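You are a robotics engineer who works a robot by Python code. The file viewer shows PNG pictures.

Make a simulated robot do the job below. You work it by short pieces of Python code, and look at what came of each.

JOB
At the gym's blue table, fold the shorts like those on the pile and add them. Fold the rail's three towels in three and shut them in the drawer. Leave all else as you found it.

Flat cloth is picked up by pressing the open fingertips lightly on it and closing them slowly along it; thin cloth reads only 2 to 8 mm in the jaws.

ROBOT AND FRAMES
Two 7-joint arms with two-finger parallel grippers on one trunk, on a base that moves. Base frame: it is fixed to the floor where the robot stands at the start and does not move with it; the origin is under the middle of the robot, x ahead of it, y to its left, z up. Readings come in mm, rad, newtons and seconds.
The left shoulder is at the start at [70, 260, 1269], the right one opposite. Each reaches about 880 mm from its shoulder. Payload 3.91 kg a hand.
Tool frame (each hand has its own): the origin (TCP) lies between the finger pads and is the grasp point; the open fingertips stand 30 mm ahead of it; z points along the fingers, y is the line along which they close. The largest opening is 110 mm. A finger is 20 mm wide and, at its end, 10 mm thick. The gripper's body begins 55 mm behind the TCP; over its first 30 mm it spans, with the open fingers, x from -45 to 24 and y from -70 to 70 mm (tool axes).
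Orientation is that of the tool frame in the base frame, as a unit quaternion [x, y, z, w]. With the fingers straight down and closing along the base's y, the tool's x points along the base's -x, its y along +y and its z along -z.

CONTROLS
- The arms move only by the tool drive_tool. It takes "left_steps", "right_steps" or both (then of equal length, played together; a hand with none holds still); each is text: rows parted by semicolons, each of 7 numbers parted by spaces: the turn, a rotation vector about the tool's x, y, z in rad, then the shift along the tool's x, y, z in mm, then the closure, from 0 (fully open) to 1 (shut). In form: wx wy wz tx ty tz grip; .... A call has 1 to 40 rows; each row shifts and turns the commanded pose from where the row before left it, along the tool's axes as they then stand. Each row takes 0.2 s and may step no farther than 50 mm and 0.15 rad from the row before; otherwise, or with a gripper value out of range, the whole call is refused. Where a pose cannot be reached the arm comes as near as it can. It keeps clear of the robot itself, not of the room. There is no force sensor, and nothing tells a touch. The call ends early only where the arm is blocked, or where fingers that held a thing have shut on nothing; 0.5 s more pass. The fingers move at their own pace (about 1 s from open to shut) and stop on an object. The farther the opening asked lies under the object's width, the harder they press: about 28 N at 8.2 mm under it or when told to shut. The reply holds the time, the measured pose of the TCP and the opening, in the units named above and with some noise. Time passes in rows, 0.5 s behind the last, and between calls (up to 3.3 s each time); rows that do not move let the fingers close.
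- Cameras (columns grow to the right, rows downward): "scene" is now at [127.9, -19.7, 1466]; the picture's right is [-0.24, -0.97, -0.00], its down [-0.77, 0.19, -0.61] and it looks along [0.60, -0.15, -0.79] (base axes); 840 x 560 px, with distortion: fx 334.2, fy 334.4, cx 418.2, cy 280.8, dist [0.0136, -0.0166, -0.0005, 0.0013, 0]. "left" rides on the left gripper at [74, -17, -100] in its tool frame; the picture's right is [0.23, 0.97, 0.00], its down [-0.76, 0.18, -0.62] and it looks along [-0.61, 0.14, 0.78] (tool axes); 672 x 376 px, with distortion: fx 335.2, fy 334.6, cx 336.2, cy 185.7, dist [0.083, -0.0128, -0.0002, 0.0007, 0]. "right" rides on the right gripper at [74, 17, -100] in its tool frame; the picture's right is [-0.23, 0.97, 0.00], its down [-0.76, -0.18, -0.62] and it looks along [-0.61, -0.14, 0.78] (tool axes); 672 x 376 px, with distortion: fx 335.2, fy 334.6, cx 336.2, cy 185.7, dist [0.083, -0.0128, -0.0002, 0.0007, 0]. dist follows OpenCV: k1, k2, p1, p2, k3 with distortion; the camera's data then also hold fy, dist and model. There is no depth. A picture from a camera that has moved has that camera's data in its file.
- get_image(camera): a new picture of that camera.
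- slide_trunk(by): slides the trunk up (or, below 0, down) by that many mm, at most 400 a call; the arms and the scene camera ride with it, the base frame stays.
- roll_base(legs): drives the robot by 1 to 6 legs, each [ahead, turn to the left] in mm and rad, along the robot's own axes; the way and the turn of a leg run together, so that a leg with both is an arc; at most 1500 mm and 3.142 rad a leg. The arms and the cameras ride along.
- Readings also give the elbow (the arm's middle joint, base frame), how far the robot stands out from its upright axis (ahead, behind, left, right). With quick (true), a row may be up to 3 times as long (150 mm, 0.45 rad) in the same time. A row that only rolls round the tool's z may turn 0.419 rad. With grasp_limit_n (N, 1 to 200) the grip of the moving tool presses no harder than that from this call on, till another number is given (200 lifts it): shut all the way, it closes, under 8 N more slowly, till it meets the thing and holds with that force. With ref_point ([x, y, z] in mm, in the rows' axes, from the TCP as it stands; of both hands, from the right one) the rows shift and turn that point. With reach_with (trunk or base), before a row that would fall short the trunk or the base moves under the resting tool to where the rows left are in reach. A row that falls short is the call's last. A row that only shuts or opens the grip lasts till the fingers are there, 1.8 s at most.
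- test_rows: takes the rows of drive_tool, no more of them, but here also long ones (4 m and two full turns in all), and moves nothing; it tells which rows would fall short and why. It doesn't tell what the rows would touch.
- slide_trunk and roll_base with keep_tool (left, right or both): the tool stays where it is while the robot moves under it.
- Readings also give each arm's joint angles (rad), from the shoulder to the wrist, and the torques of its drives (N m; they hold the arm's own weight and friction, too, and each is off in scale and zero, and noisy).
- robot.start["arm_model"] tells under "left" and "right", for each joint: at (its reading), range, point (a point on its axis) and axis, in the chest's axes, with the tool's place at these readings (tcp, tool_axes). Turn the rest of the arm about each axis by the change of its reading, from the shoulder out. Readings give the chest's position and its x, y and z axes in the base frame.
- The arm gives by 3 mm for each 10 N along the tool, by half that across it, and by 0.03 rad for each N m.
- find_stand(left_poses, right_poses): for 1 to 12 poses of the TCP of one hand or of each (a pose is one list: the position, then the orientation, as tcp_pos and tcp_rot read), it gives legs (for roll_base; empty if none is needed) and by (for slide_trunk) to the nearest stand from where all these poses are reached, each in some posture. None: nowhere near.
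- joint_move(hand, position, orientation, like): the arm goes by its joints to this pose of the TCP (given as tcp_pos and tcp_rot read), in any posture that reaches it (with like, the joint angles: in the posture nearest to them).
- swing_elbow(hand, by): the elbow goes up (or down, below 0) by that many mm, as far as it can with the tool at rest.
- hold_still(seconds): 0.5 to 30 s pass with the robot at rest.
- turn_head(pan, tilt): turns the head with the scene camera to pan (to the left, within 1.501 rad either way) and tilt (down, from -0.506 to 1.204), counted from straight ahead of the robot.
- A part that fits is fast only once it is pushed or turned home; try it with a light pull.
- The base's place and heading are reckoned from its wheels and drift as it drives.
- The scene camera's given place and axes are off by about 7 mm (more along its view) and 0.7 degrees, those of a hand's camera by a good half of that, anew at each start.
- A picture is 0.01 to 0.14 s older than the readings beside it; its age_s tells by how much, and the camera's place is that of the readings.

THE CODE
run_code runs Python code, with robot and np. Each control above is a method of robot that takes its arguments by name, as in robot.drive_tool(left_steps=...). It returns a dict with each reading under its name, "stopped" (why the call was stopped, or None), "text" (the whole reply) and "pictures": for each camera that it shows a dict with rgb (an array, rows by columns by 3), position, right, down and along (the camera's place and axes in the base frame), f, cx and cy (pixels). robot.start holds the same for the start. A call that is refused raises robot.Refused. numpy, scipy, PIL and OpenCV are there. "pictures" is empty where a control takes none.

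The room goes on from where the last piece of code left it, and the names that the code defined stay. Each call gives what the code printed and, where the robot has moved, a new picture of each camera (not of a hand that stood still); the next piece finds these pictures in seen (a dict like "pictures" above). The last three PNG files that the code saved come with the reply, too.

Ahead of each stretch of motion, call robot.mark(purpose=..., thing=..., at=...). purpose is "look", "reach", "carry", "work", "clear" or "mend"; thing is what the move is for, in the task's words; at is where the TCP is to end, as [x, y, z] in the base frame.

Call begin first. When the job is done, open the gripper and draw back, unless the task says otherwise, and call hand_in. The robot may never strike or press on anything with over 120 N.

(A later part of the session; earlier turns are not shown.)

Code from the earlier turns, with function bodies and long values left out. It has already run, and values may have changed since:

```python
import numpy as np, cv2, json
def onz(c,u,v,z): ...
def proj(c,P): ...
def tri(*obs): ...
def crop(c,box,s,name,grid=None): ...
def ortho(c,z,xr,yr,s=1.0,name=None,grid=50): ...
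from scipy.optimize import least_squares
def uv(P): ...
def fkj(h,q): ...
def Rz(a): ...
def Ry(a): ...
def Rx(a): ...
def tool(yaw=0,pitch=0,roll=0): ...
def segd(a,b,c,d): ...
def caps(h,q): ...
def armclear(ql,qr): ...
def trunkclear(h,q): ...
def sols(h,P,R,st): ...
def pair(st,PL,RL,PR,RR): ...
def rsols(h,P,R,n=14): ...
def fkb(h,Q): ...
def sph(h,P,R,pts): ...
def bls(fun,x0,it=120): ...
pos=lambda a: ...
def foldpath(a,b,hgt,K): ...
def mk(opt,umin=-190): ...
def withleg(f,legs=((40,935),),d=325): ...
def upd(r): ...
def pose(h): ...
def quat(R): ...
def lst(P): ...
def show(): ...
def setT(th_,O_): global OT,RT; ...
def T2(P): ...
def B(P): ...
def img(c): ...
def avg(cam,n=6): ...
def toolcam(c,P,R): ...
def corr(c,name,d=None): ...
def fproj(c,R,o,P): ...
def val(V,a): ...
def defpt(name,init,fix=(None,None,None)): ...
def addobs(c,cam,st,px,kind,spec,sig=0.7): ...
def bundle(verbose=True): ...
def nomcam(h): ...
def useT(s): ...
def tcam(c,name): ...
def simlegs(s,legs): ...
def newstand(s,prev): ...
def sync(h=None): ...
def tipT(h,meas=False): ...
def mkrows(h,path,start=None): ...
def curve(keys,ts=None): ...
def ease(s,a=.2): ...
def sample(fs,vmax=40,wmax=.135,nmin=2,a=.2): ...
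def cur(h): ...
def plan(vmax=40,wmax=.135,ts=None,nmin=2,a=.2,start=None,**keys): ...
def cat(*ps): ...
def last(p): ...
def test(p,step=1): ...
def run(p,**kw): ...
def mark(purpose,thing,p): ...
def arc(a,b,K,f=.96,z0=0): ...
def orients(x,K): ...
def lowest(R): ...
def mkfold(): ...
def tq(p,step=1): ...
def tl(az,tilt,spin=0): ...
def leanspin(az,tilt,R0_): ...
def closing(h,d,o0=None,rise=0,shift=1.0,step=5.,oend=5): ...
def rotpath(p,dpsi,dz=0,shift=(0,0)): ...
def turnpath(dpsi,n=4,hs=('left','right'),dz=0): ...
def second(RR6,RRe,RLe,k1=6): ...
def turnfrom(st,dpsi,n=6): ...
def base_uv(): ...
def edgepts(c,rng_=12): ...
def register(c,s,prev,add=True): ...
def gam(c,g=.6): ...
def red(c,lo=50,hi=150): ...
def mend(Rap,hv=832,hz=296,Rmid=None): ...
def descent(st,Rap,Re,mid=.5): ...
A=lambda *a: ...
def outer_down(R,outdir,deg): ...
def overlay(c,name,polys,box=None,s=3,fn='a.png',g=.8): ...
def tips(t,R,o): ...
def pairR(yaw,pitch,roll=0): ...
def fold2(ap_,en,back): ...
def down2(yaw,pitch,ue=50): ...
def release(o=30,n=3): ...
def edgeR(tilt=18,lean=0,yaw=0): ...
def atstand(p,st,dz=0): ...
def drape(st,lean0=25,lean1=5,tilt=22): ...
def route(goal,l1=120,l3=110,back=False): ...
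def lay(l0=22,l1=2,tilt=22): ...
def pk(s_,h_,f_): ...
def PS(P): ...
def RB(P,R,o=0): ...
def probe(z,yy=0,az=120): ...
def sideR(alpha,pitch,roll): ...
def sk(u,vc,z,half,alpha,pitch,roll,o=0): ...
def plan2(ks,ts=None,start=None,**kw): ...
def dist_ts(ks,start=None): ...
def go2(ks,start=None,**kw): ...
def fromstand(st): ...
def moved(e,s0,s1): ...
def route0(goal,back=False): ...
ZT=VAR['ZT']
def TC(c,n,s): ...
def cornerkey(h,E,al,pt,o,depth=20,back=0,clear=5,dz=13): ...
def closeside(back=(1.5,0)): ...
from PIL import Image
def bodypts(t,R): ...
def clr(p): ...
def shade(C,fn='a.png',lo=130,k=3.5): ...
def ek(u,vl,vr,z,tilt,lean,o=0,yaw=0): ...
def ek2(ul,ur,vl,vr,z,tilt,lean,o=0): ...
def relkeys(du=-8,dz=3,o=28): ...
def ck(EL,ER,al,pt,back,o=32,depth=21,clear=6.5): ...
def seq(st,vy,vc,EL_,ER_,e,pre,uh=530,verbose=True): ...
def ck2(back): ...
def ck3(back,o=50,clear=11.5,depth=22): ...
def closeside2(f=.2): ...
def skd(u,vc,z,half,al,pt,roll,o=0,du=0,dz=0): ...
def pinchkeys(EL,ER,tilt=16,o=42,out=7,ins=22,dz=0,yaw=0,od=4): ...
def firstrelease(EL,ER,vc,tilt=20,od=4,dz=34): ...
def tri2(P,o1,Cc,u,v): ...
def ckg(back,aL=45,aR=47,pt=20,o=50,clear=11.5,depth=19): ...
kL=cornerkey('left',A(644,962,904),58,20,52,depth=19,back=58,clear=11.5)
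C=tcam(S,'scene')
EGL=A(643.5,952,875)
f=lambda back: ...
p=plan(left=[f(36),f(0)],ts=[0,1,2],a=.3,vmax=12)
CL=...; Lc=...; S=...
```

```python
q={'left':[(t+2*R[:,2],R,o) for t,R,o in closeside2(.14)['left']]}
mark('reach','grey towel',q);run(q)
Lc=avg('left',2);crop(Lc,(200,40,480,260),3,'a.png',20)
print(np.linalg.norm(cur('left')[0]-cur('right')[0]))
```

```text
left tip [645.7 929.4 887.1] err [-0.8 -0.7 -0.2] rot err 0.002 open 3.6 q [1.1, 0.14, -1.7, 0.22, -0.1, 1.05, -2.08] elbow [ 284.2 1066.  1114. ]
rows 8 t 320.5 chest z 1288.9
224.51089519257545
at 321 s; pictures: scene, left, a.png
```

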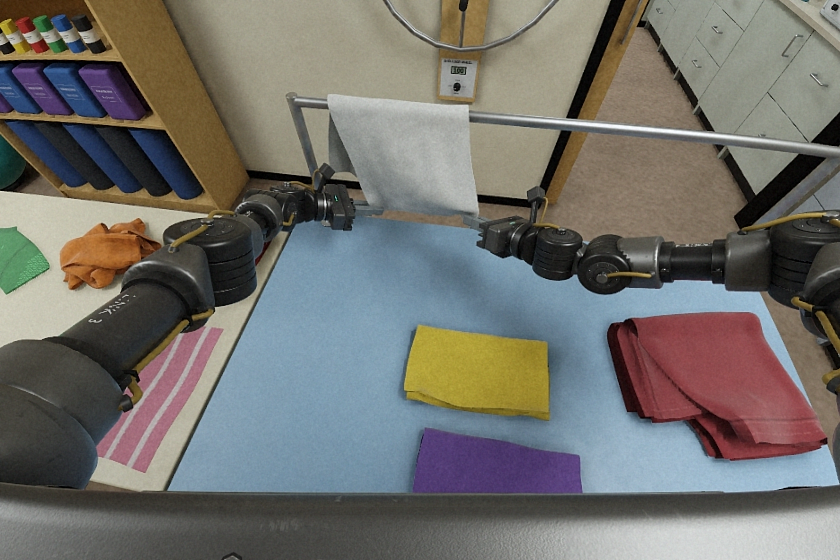

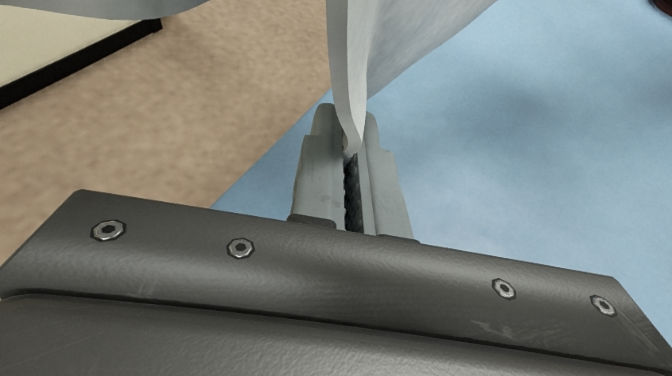

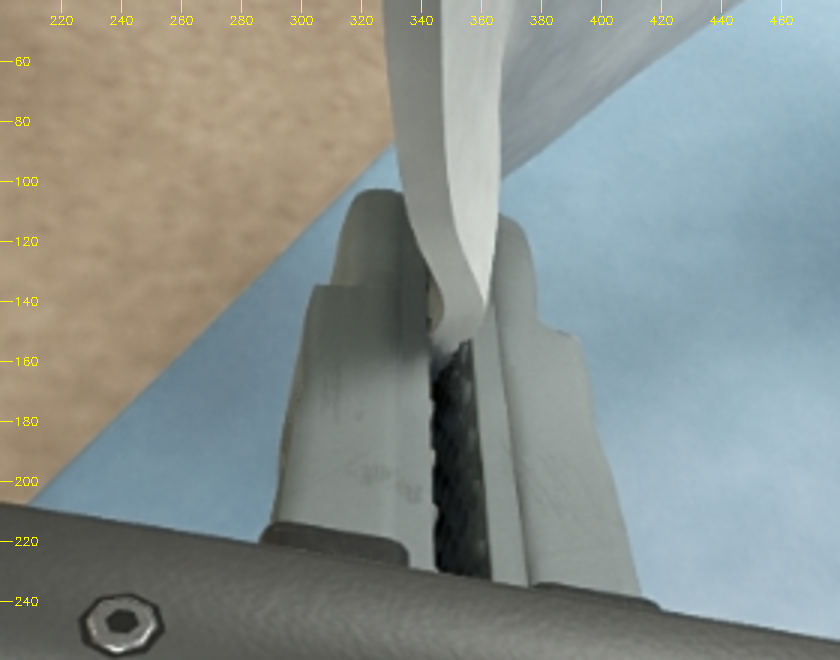

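```python
hf=109
ks=[sk(578,832,955,hf,52,20,26),sk(532,845,1085,hf,49,20,88),sk(518,848,1240,hf,52,20,150),sk(400,820,1435,hf,55,18,162)]
p=go2(ks,vmax=32,a=.15);print(tq(p),min(np.linalg.norm(a[0]-b[0]) for a,b in zip(p['left'],p['right'])),max(np.linalg.norm(a[0]-b[0]) for a,b in zip(p['left'],p['right'])))
if tq(p).startswith('ok'):
    mark('carry','grey towel',p);run(p)
```

```text
ok /21 216.59005318550703 224.09771081519892
left tip [ 399.8  927.3 1435.4] err [-0.2 -1.7  0.4] rot err 0.005 open 3.6 q [1.76, 0.88, -0.81, 2.06, -1.04, 0.22, 1.71] elbow [ 161. 1308. 1359.]
right tip [ 399.6  710.9 1435.2] err [-0.4 -0.1  0.2] rot err 0.003 open 2.9 q [2.33, 0.84, -1.41, 2.33, -0.89, -0.12, 2.26] elbow [ 262.5  251.9 1481. ]
rows 41 t 330.0 chest z 1288.5
at 330 s; pictures: scene, right, left
```

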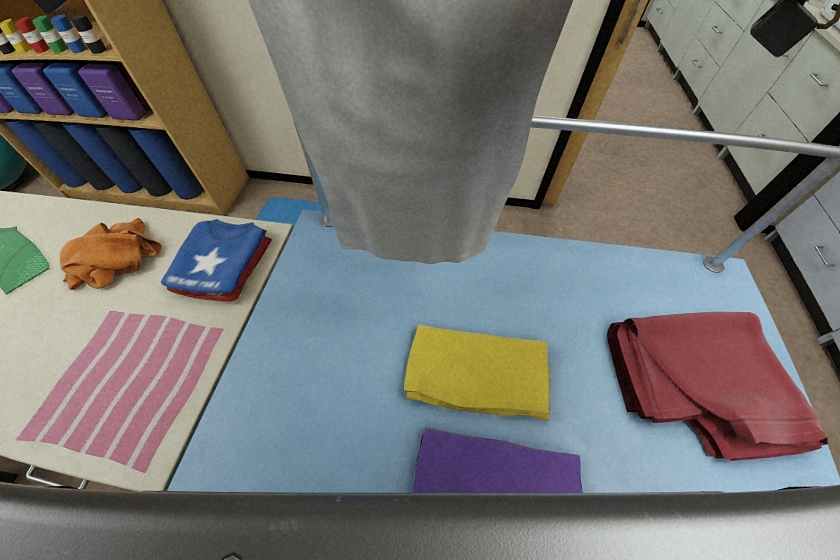

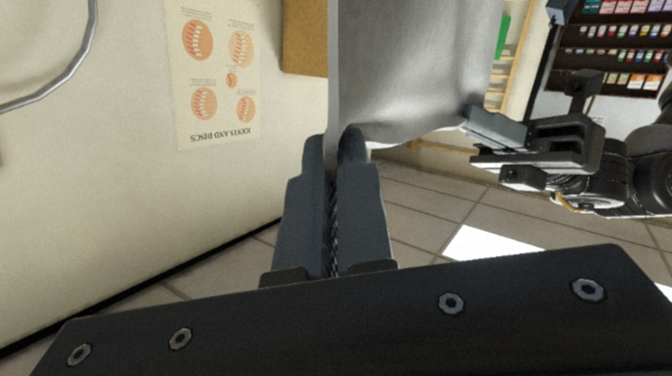

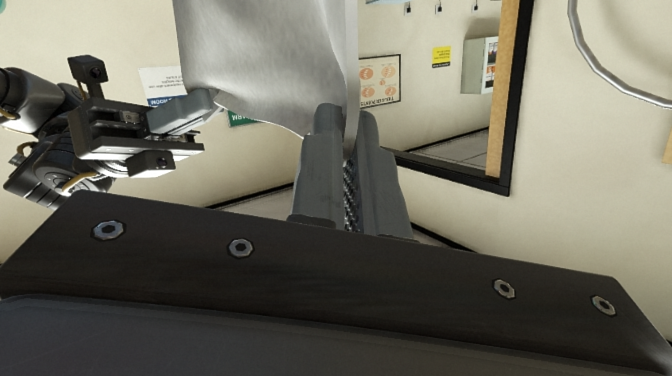

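```python
def routeb(goal,l1=-90,l3=-90):
    s=base_uv();f=lambda x:[(l1,x[0]),(x[1],0),(l3,np.radians(goal[2]-s[2])-x[0])]
    d=np.array(goal[:2])-s[:2]
    x=least_squares(lambda x:simlegs(s,f(x))[:2]-goal[:2],[np.arctan2(-d[1],-d[0])-np.radians(s[2]),-(np.linalg.norm(d)+l1+l3)]).x
    legs=[[round(float(a),1),round(float(b),4)] for a,b in f(x)];print(legs,[simlegs(s,legs[:i+1]) for i in range(3)]);return legs
st=A(-312,955,0);legs=routeb(st,-80,-80)
e=fromstand(st);print(e['left'][0],e['right'][0]);vc=975;hf=108
ks=[sk(415,vc,1316,hf,53,19,174),sk(350,vc,1266,hf,57,22,180),sk(222,vc,1140,hf,62,27,180),sk(70,vc,987,hf,68,33,184),sk(40,vc,948,hf,70,37,196),sk(96,vc,888,hf,72,42,222),sk(161,vc,828,hf,73,46,246)]
pc=go2(ks,start=e);print(tq(atstand(pc,st),2));clr(pc)
ks=[sk(250,vc,898,142,82,58,212,36),pinchkeys(A(348,vc+130,0),A(348,vc-146,0),tilt=18,dz=-5),ek2(195,195,vc+108,vc-124,920,21,20),ek2(70,70,vc+108,vc-124,836,28,44),ek2(30,30,vc+125,vc-140,866,28,44)]
pd=go2(ks,start=last(pc));print(tq(atstand(cat(pc,pd),st),3))
def clrbox(p,box,name):
    for h in p:
        Q=np.vstack([bodypts(t,R) for t,R,o in p[h]]);m=(Q[:,0]>box[0])&(Q[:,0]<box[1])&(Q[:,1]>box[2])&(Q[:,1]<box[3])
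        if m.any(): print(name,h,'lowest',Q[m][Q[m,2].argmin()].round())
clrbox(cat(pc,pd),(0,185,470,775),'purple');clrbox(cat(pc,pd),(205,392,515,818),'yellow');clrbox(cat(pc,pd),(0,700,1190,1600),'neighbour')
```

```text
[[-80.0, -1.1529], [-185.6, 0.0], [-80.0, 1.0069]] [array([-145.6,  761.1,  -57.7]), array([-244.8,  918. ,  -57.7]), array([-312.,  955.,   -0.])]
[ 188.8 1083.  1435. ] [ 157.1  867.3 1435. ]
ok /19
left body over table min z 838.0 over pile None max u 428.0
right body over table min z 838.0 over pile None max u 426.0
ok /25
purple right lowest [134. 758. 838.]
yellow right lowest [206. 758. 865.]
neighbour left lowest [ 134. 1192.  838.]
at 334 s; pictures: scene
```

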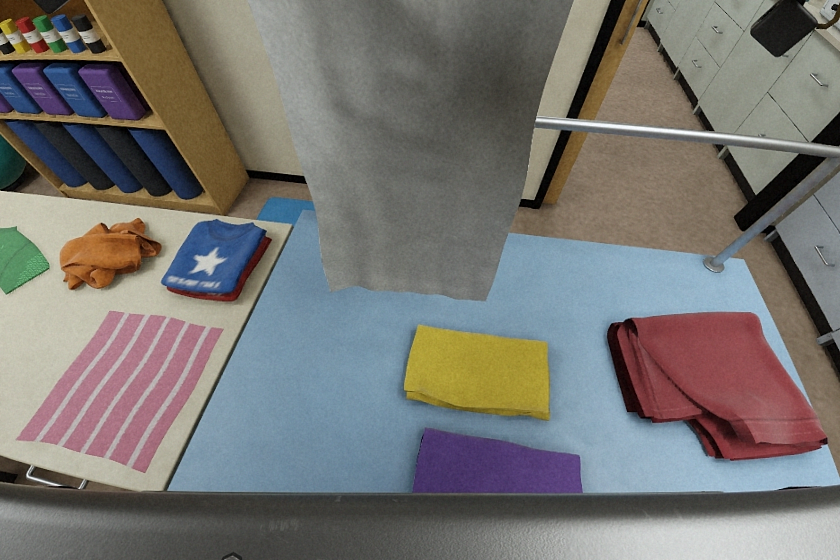

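```python
st=A(-312,940,0);legs=routeb(st,-150,-40)
s=base_uv();dm=1e9
for i in range(3):
    for f_ in np.linspace(0,1,11):
        q=simlegs(s,legs[:i]+[[legs[i][0]*f_,legs[i][1]*f_]]);dm=min(dm,np.hypot(q[0]-32,q[1]-1155))
print(dm)
e=fromstand(st)
robot.mark(purpose='carry',thing='grey towel',at=lst(B(e['right'][0]-30*e['right'][1][:,2])))
r=upd(robot.roll_base(legs=legs));S=avg('scene',5);register(S,'s14','s13');sync();show()
```

```text
[[-150.0, -1.1935], [-149.9, 0.0], [-40.0, 1.0475]] [array([-204. ,  791.1,  -60. ]), array([-278.9,  920.9,  -60. ]), array([-312.,  940.,   -0.])]
388.9332912901809
reg s14 [-20.51, 601.99, -494.24] {'F': (27, -0.02), 'B': (18, 0.5), 'R': (7, 0.24), 'L': (10, -0.03)} base [-309.4  940.9   -0.5]
t 341.8 base [640.6, 493.3, -0.364] chest [642.0, 495.4, 1288.5]
left tcp [1151.9  462.3 1444.1] uv [ 179.8 1088.6 1444.1] z [0.42, -0.85, -0.31] y [0.9, 0.33, 0.3] open 3.6 q [1.76, 0.88, -0.81, 2.06, -1.05, 0.22, 1.71]
right tcp [1022.8  232.3 1444.5] uv [ 139.5  827.9 1444.5] z [0.66, 0.69, -0.31] y [-0.75, 0.59, -0.29] open 2.9 q [2.32, 0.84, -1.41, 2.33, -0.88, -0.13, 2.26]
at 343 s; pictures: scene, right, left
```

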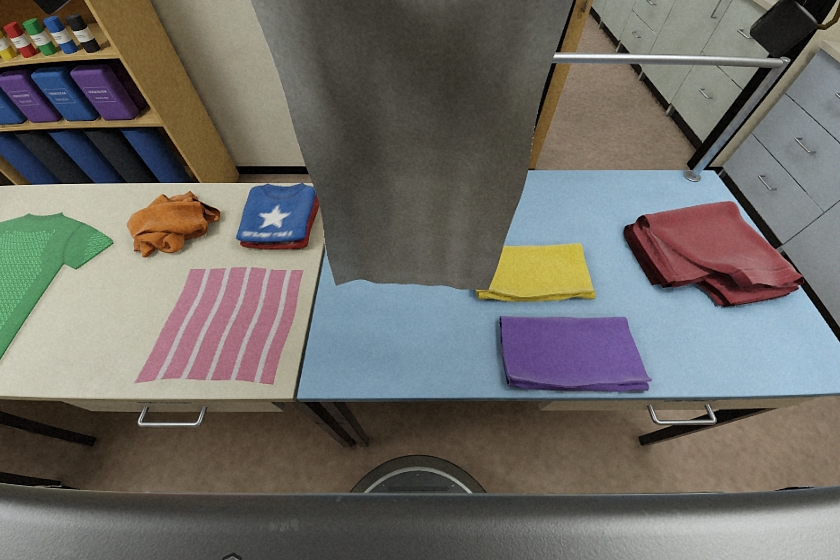

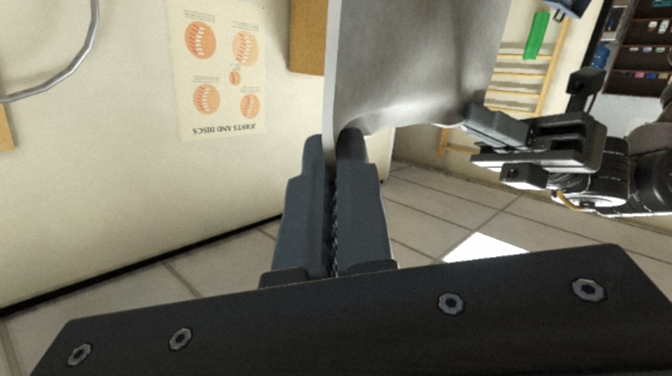

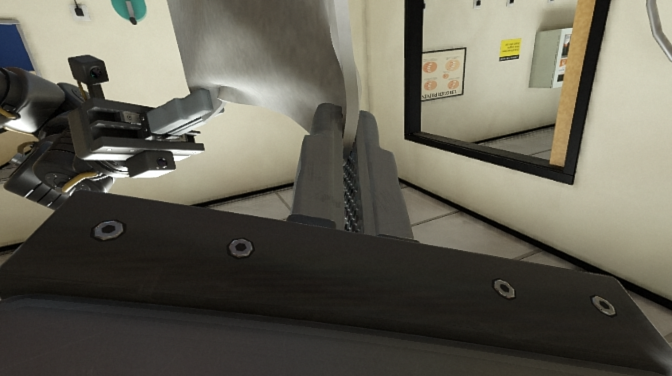

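```python
vc=985;hf=108
p=go2([sk(418,vc,1316,hf,53,19,174)],vmax=20,a=.4);print(tq(p))
mark('carry','grey towel',p);run(p)
for i in range(5): img('scene')
S=avg('scene',4);C=tcam(S,'scene');crop(gam(S,1),(290,120,530,300),4.5,'b.png',20)
ortho(C,ZT+4,(200,700),(700,1250),1.6,'a.png')
```

```text
ok /25
left tip [ 417.9 1093.5 1316. ] err [-0.1  0.5 -0. ] rot err 0.003 open 3.6 q [1.54, 0.69, -0.98, 1.44, -0.91, 0.1, 1.33] elbow [  71.7 1420.5 1295. ]
right tip [ 418.3  878.3 1316.1] err [0.3 1.3 0.1] rot err 0.007 open 2.9 q [1.81, 0.58, -1.55, 1.49, -0.49, 0.09, 1.64] elbow [  79.4  495.5 1369. ]
rows 25 t 351.6 chest z 1288.1
at 353 s; pictures: scene, right, left, b.png, a.png
```

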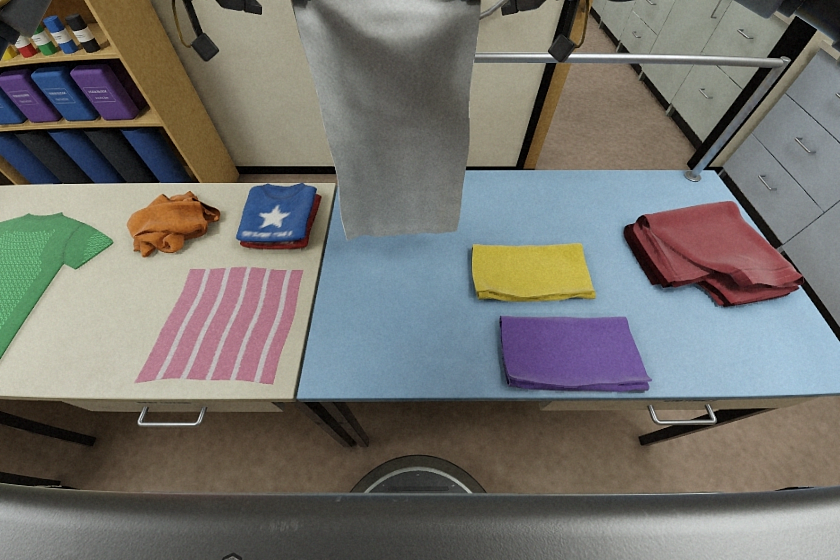

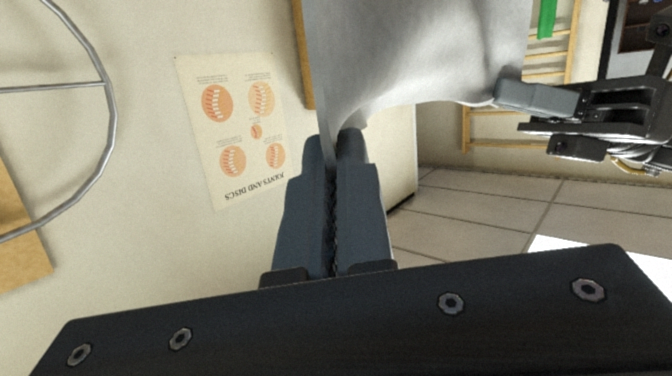

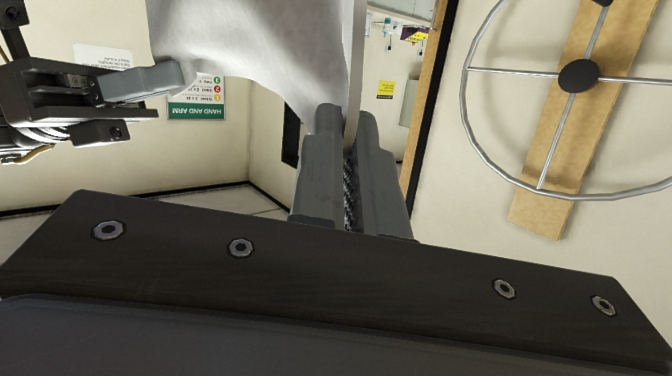

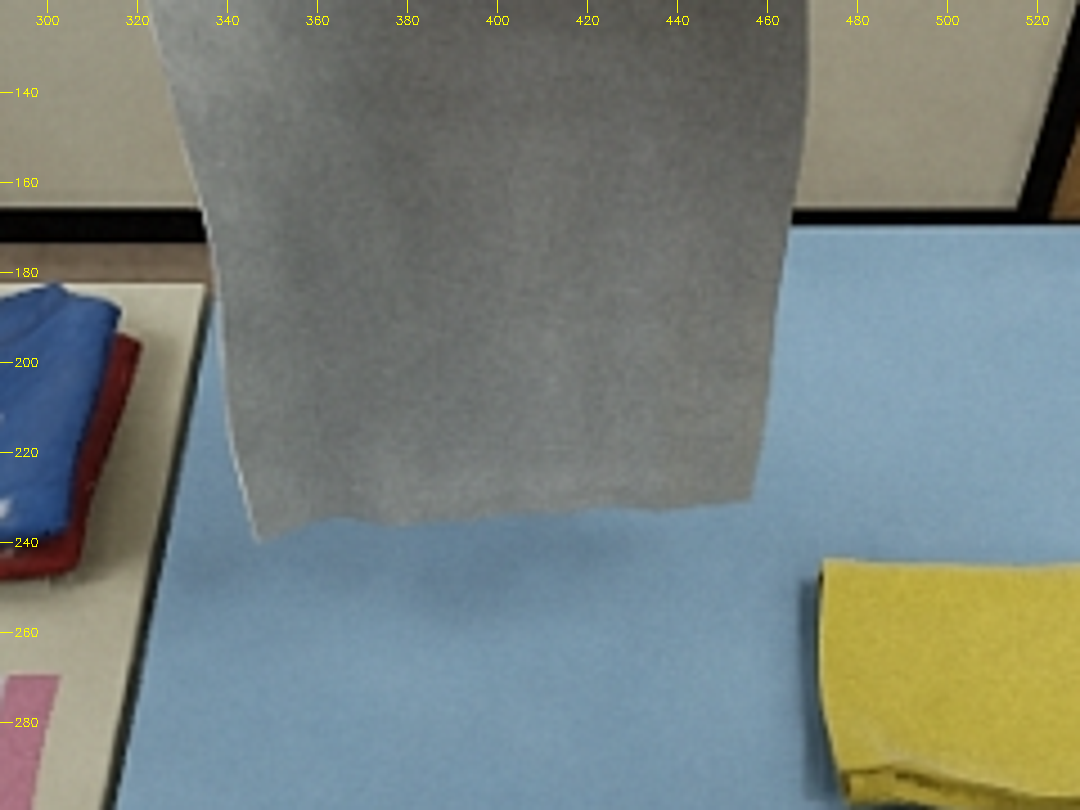

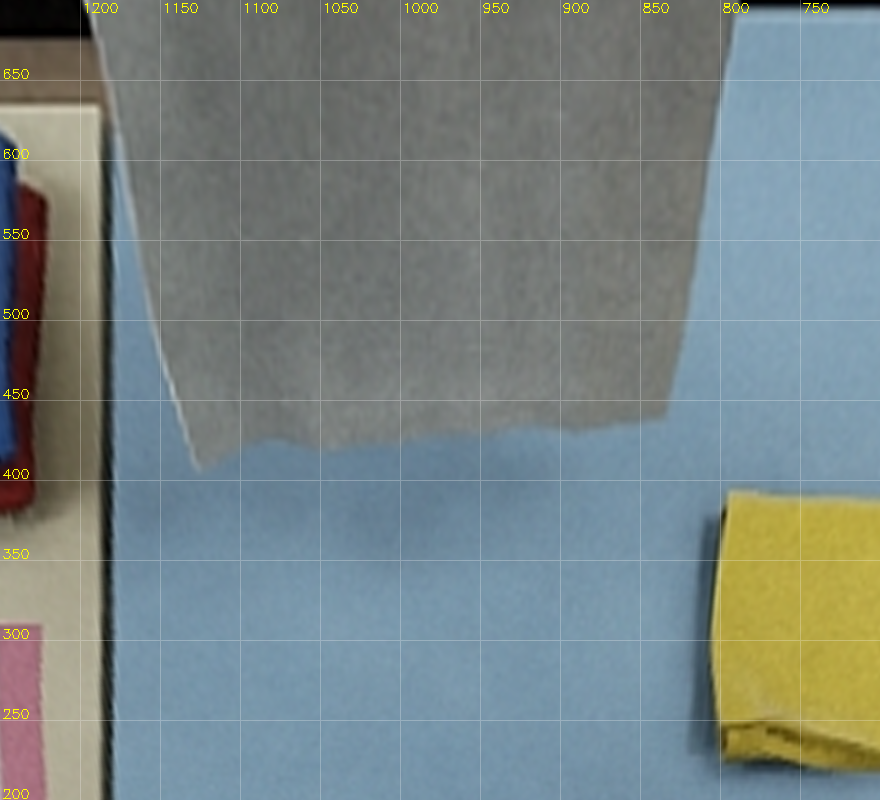

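```python
ks=[skd(412,vc,1289,hf,54,20,177,dz=2),skd(357,vc,1263,hf,57,22,180,dz=2),skd(230,vc,1138,hf,62,27,180,dz=2),skd(78,vc,985,hf,68,33,184,dz=2)]
p=go2(ks,vmax=26,a=.15);print(tq(p));clr(p)
mark('work','grey towel',p);run(p)
S=avg('scene',6);C=tcam(S,'scene')
ortho(C,ZT+8,(-50,500),(700,1250),1.7,'a.png');crop(gam(S,1),(270,220,550,420),3.8,'b.png',20)
```

```text
ok /25
left body over table min z 965.0 over pile None max u 432.0
right body over table min z 961.0 over pile None max u 432.0
left tip [  77.5 1093.4  987.8] err [-0.5  0.4  0.8] rot err 0.003 open 3.6 q [0.66, 1.16, -1.09, 2.41, -0.51, -0.25, 1.2] elbow [-117.  1536.7 1159. ]
right tip [ 77.2 878.3 983.3] err [-0.8  1.3  0.3] rot err 0.004 open 2.9 q [1.14, 0.88, -1.76, 2.4, -0.23, -0.54, 1.27] elbow [  -6.6  405.7 1174. ]
rows 25 t 358.2 chest z 1288.4
at 358 s; pictures: scene, right, left, a.png, b.png
```

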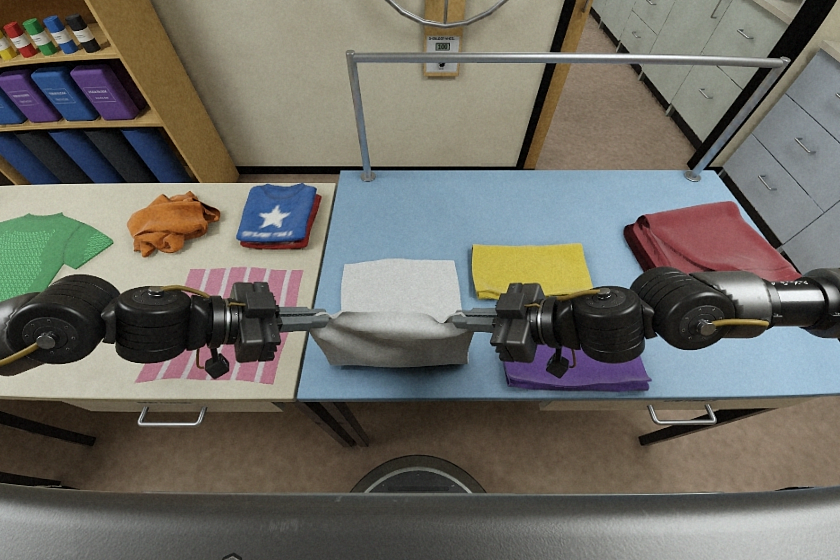

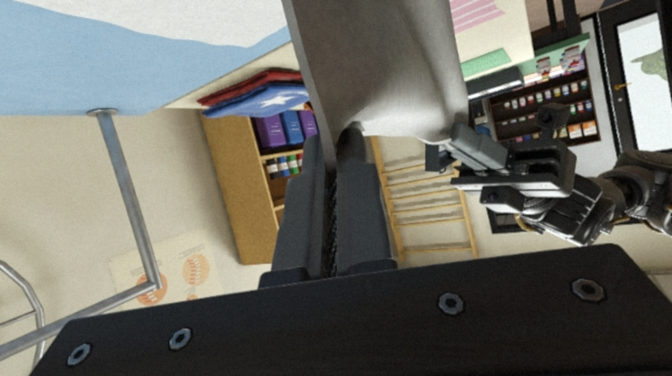

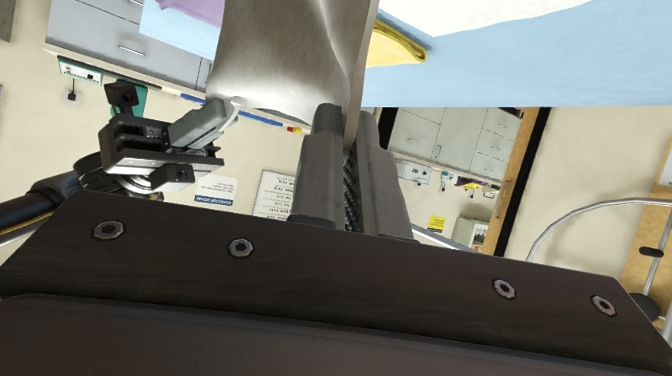

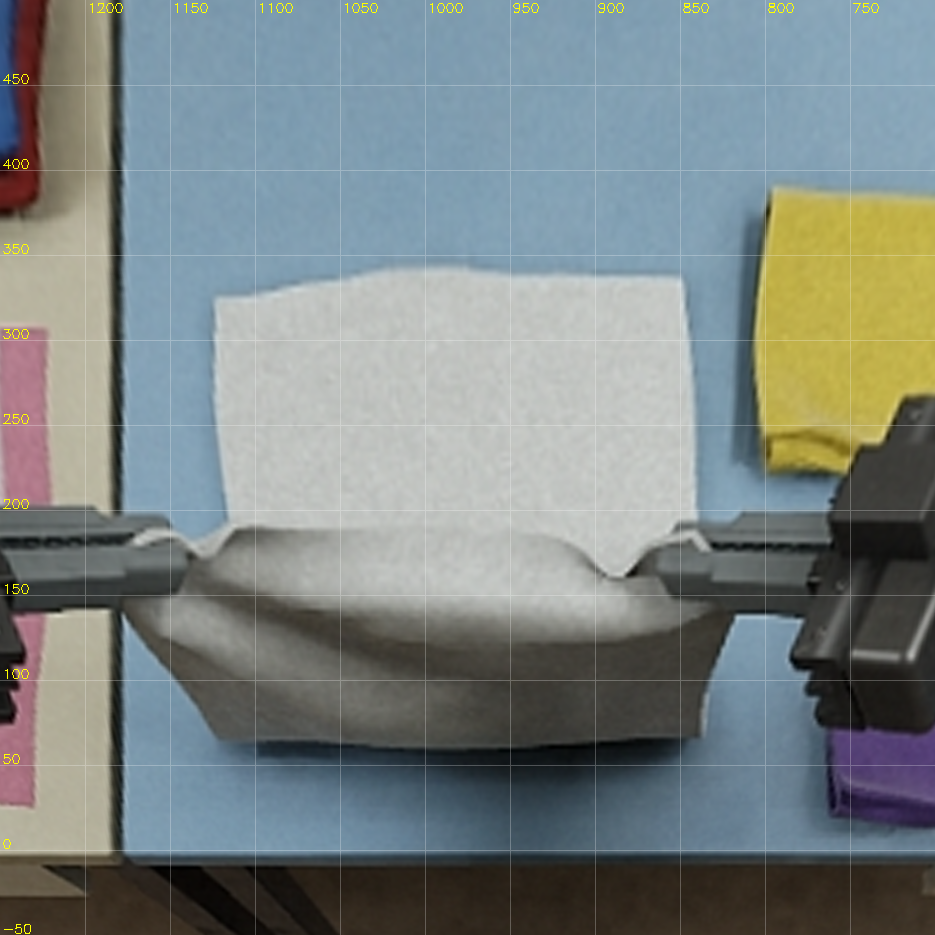

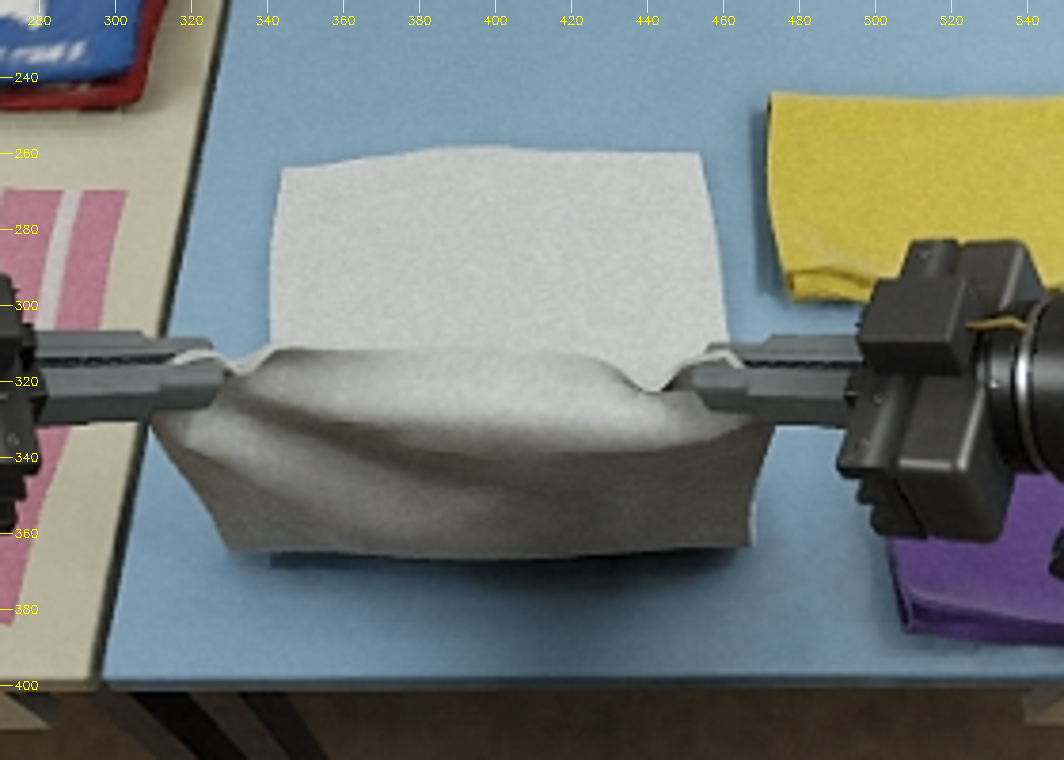

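```python
hf=112
ks=[skd(42,983,946,hf,70,37,196,dz=1),skd(94,982,887,hf,72,41,222,du=-1),skd(150,981,828,hf,73,44,246,du=-2)]
p=go2(ks,vmax=24,a=.2);print(tq(p));clr(p);clrbox(p,(0,185,470,775),'purple')
mark('work','grey towel',p);run(p)
S=avg('scene',6);C=tcam(S,'scene')
ortho(C,ZT+12,(-30,420),(730,1230),2,'a.png');crop(gam(S,1.3),(270,230,550,420),3.8,'b.png',20)
```

```text
ok /12
left body over table min z 834.0 over pile None max u 197.0
right body over table min z 834.0 over pile None max u 201.0
purple right lowest [125. 760. 834.]
left tip [ 148.1 1092.9  828.3] err [ 0.1 -0.1  0.3] rot err 0.003 open 3.6 q [0.67, 0.87, -1.19, 1.86, -0.65, -0.14, 1.98] elbow [ -62.3 1470.7 1087. ]
right tip [151.5 870.3 827.9] err [-0.5  1.3 -0.1] rot err 0.005 open 2.9 q [1.07, 0.68, -1.81, 1.85, -0.31, -0.23, 2.22] elbow [  26.5  462.9 1132. ]
rows 12 t 361.1 chest z 1288.5
at 361 s; pictures: scene, right, left, a.png, b.png
```

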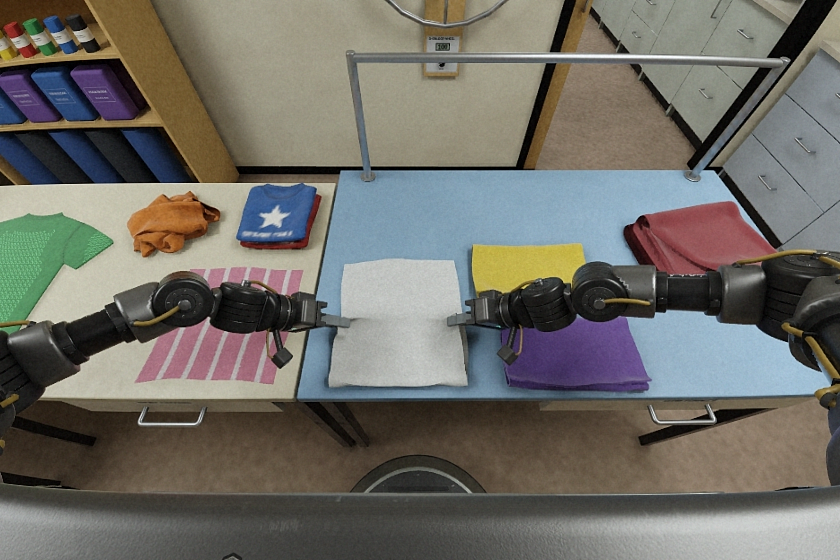

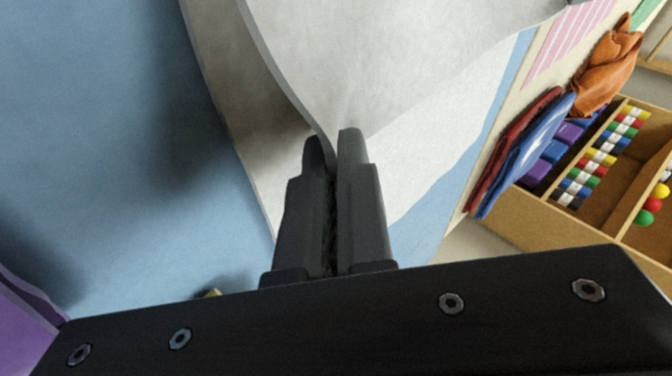

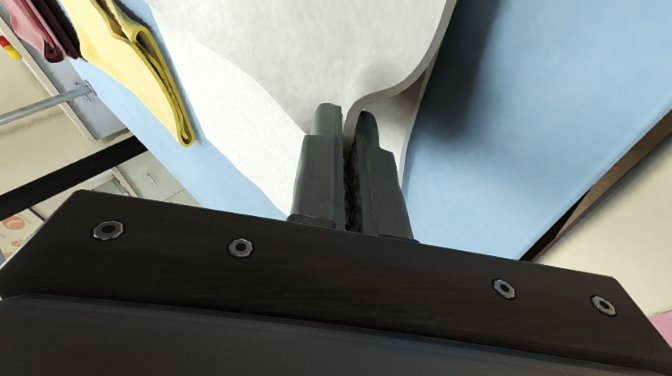

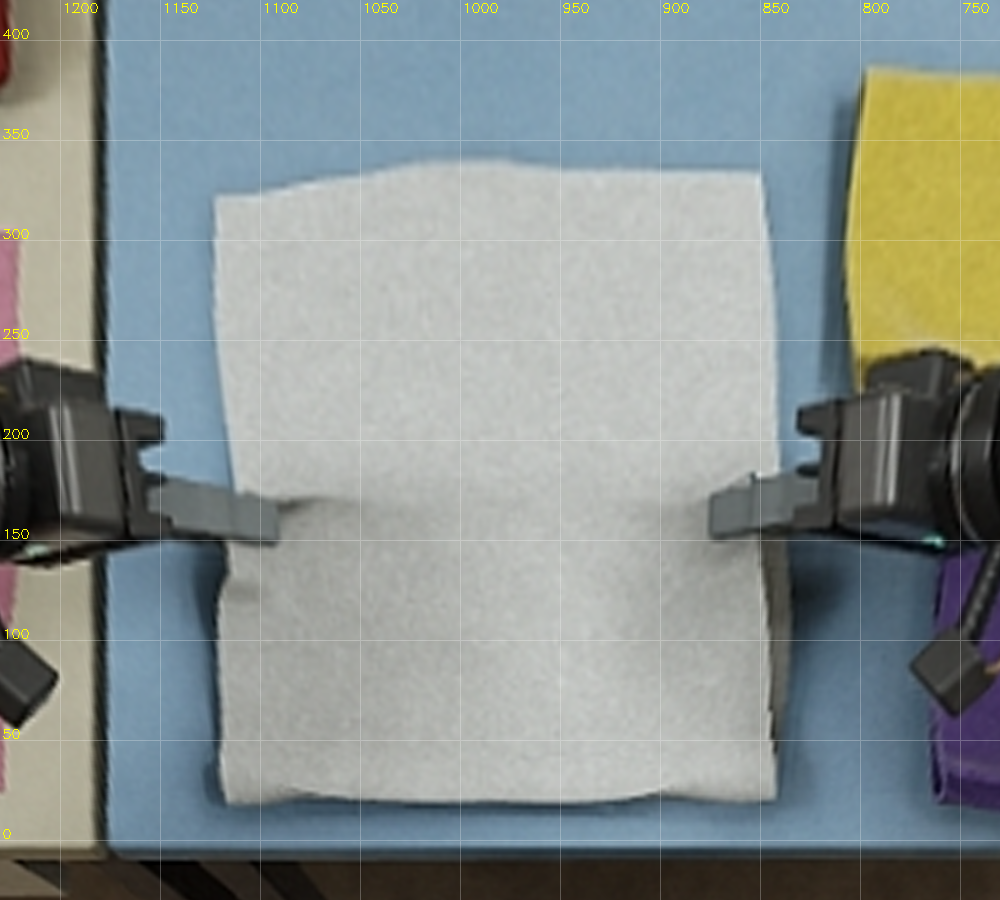

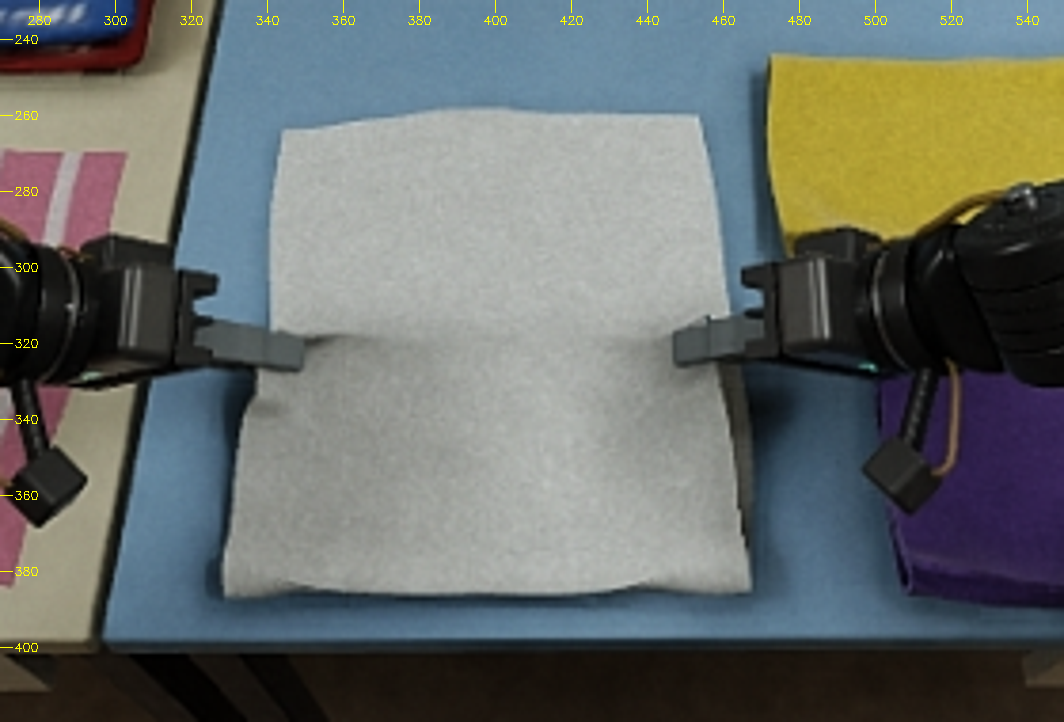

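```python
EL=onz(C,344.3,263.7,804);ER=onz(C,453.5,260,804);print(EL,ER)
pa=firstrelease(EL,ER,983,18,4,dz=26);q=go2([pinchkeys(EL,ER,tilt=18,dz=-5)],start=last(pa));print(tq(cat(pa,q)));clrbox(pa,(0,185,470,775),'purple');clrbox(cat(pa,q),(205,392,515,818),'yellow')
if tq(cat(pa,q)).startswith('ok'):
    mark('reach','grey towel',pa);run(pa)
    Co=C;S=avg('scene',5);C=tcam(S,'scene');Lc=avg('left',3);Rcam=avg('right',3);CL=tcam(Lc,'left');CR=tcam(Rcam,'right')
    print(proj(CL,EL),proj(CR,ER))
    ortho(C,ZT+12,(-30,420),(730,1230),2,'a.png');crop(gam(Lc,1.2),(260,20,460,180),4,'b.png',10);crop(gam(Rcam,1.2),(220,30,420,190),4,'c.png',10)
```

```text
[ 324.3 1122.6  804. ] [335.7 848.9 804. ]
ok /26
purple right lowest [125. 760. 834.]
yellow right lowest [367. 742. 877.]
left tip [ 310.4 1101.   832.1] err [0.1 0.4 0.5] rot err 0.004 open 41.6 q [1.3, 0.3, -1.66, 0.86, -1.16, 0.21, 0.59] elbow [ 119.6 1278.2 1188. ]
right tip [321.1 871.5 832. ] err [-0.6  0.5  0.4] rot err 0.003 open 42.9 q [1.44, 0.03, -2.22, 0.82, -0.73, 0.56, 1.05] elbow [ 130.8  692.  1224. ]
rows 24 t 367.0 chest z 1290.5
[[389.9  54. ]] [[285.5  77.9]]
at 367 s; pictures: scene, right, left, a.png, b.png, c.png
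```

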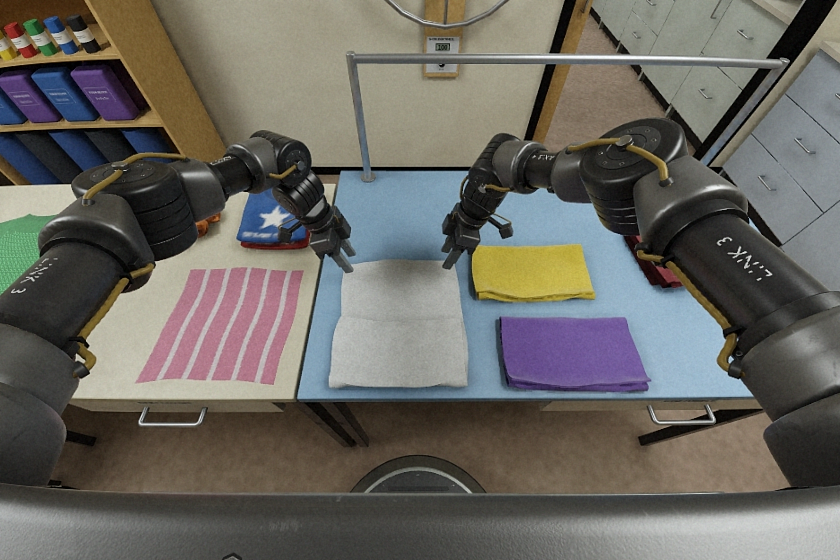

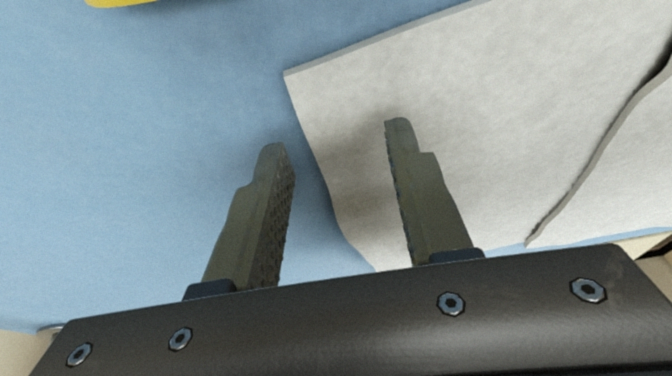

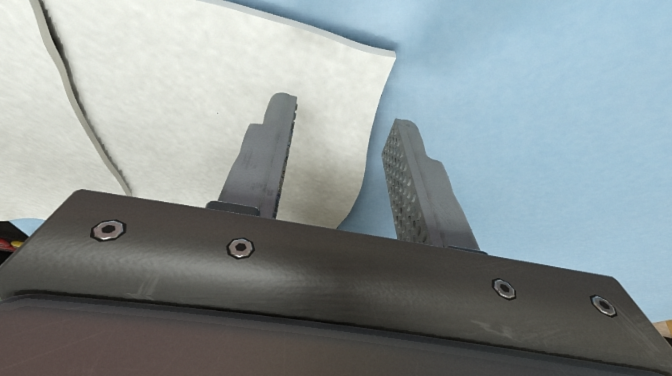

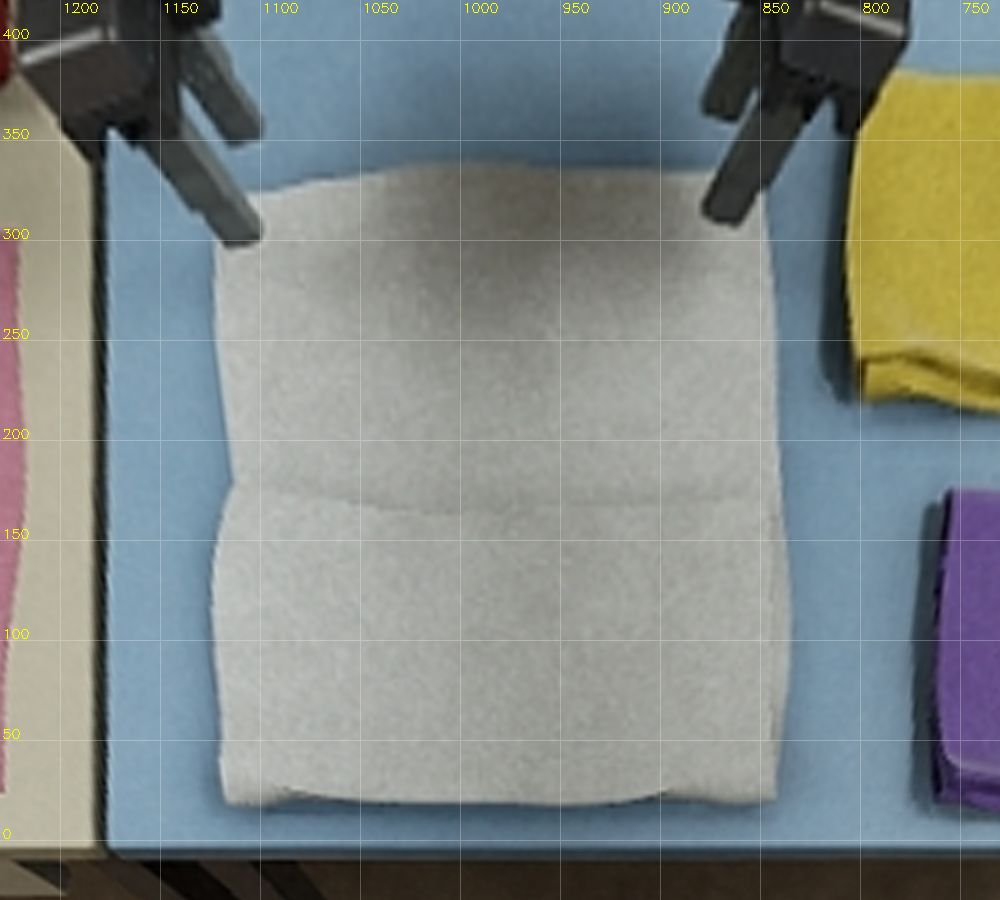

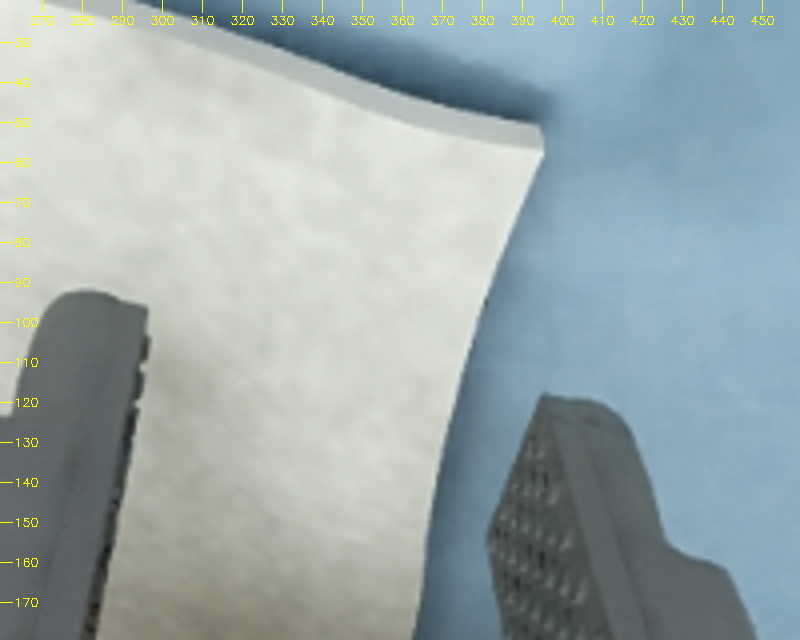

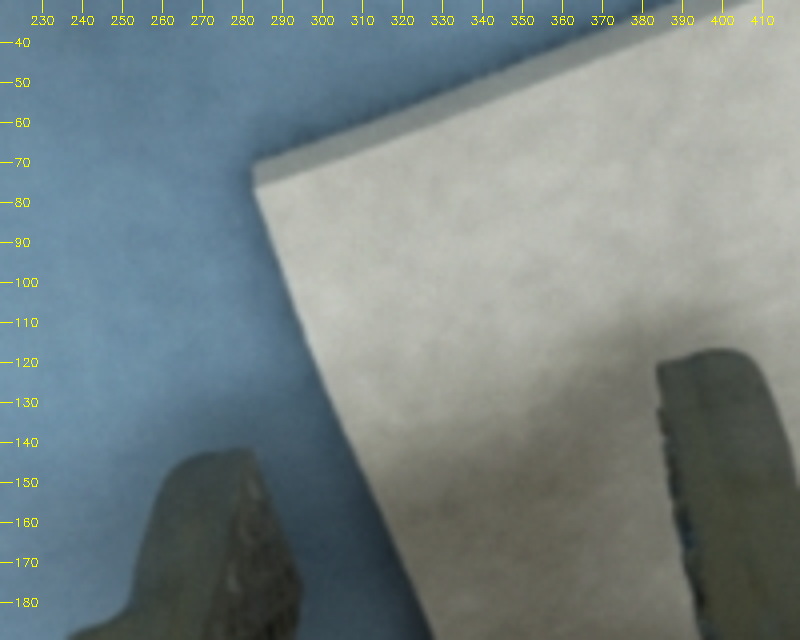

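```python
print([onz(CL,x,y,804.5).round(1).tolist() for x,y in((395,57),(379,100),(369,140))],[onz(CR,x,y,804).round(1).tolist() for x,y in((283,77),(298,120),(315,157))])
EL=A(327,1121,0);ER=A(337.5,849,0)
p=go2([pinchkeys(EL,ER,tilt=18,dz=-3.5)],a=.4,vmax=10);print(tq(p))
mark('reach','grey towel',p);run(p)
ez=[tipT(h,True)[0][2]-cur(h)[0][2] for h in('left','right')]
if min(ez)>1.5:
    p={h:closing(h,(-1,0,0),rise=1.5) for h in('left','right')};run(p)
Lc=avg('left',2);Rcam=avg('right',2)
Image.fromarray(np.vstack([Lc['rgb'][20:260,180:500],Rcam['rgb'][20:260,180:500]])).resize((800,1200),Image.LANCZOS).save('a.png')
```

```text
[[326.8, 1122.3, 804.5], [328.1, 1097.6, 804.5], [332.3, 1068.0, 804.5]] [[336.6, 848.2, 804.0], [338.2, 874.3, 804.0], [338.0, 905.0, 804.0]]
ok /5
left tip [ 312.8 1099.   804.9] err [-0.2  0.   2.8] rot err 0.007 open 41.5 q [1.26, 0.24, -1.7, 0.72, -1.12, 0.25, 0.53] elbow [ 119.5 1255.8 1173. ]
right tip [323.1 871.9 805.5] err [-0.4  0.9  3.4] rot err 0.005 open 42.8 q [1.38, -0.02, -2.27, 0.68, -0.7, 0.61, 1.02] elbow [ 124.5  708.8 1198. ]
rows 5 t 368.3 chest z 1290.8
left tip [ 294.7 1099.4  806.3] err [0.1 0.4 1.5] rot err 0.002 open 4.4 q [1.24, 0.31, -1.64, 0.89, -1.13, 0.17, 0.59] elbow [ 112.1 1284.  1170. ]
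right tip [305.  871.8 806.2] err [-0.1  0.8  1.3] rot err 0.006 open 4.5 q [1.4, 0.04, -2.2, 0.85, -0.72, 0.49, 1.04] elbow [ 128.8  685.9 1209. ]
rows 9 t 370.2 chest z 1290.5
at 371 s; pictures: scene, right, left, a.png
```

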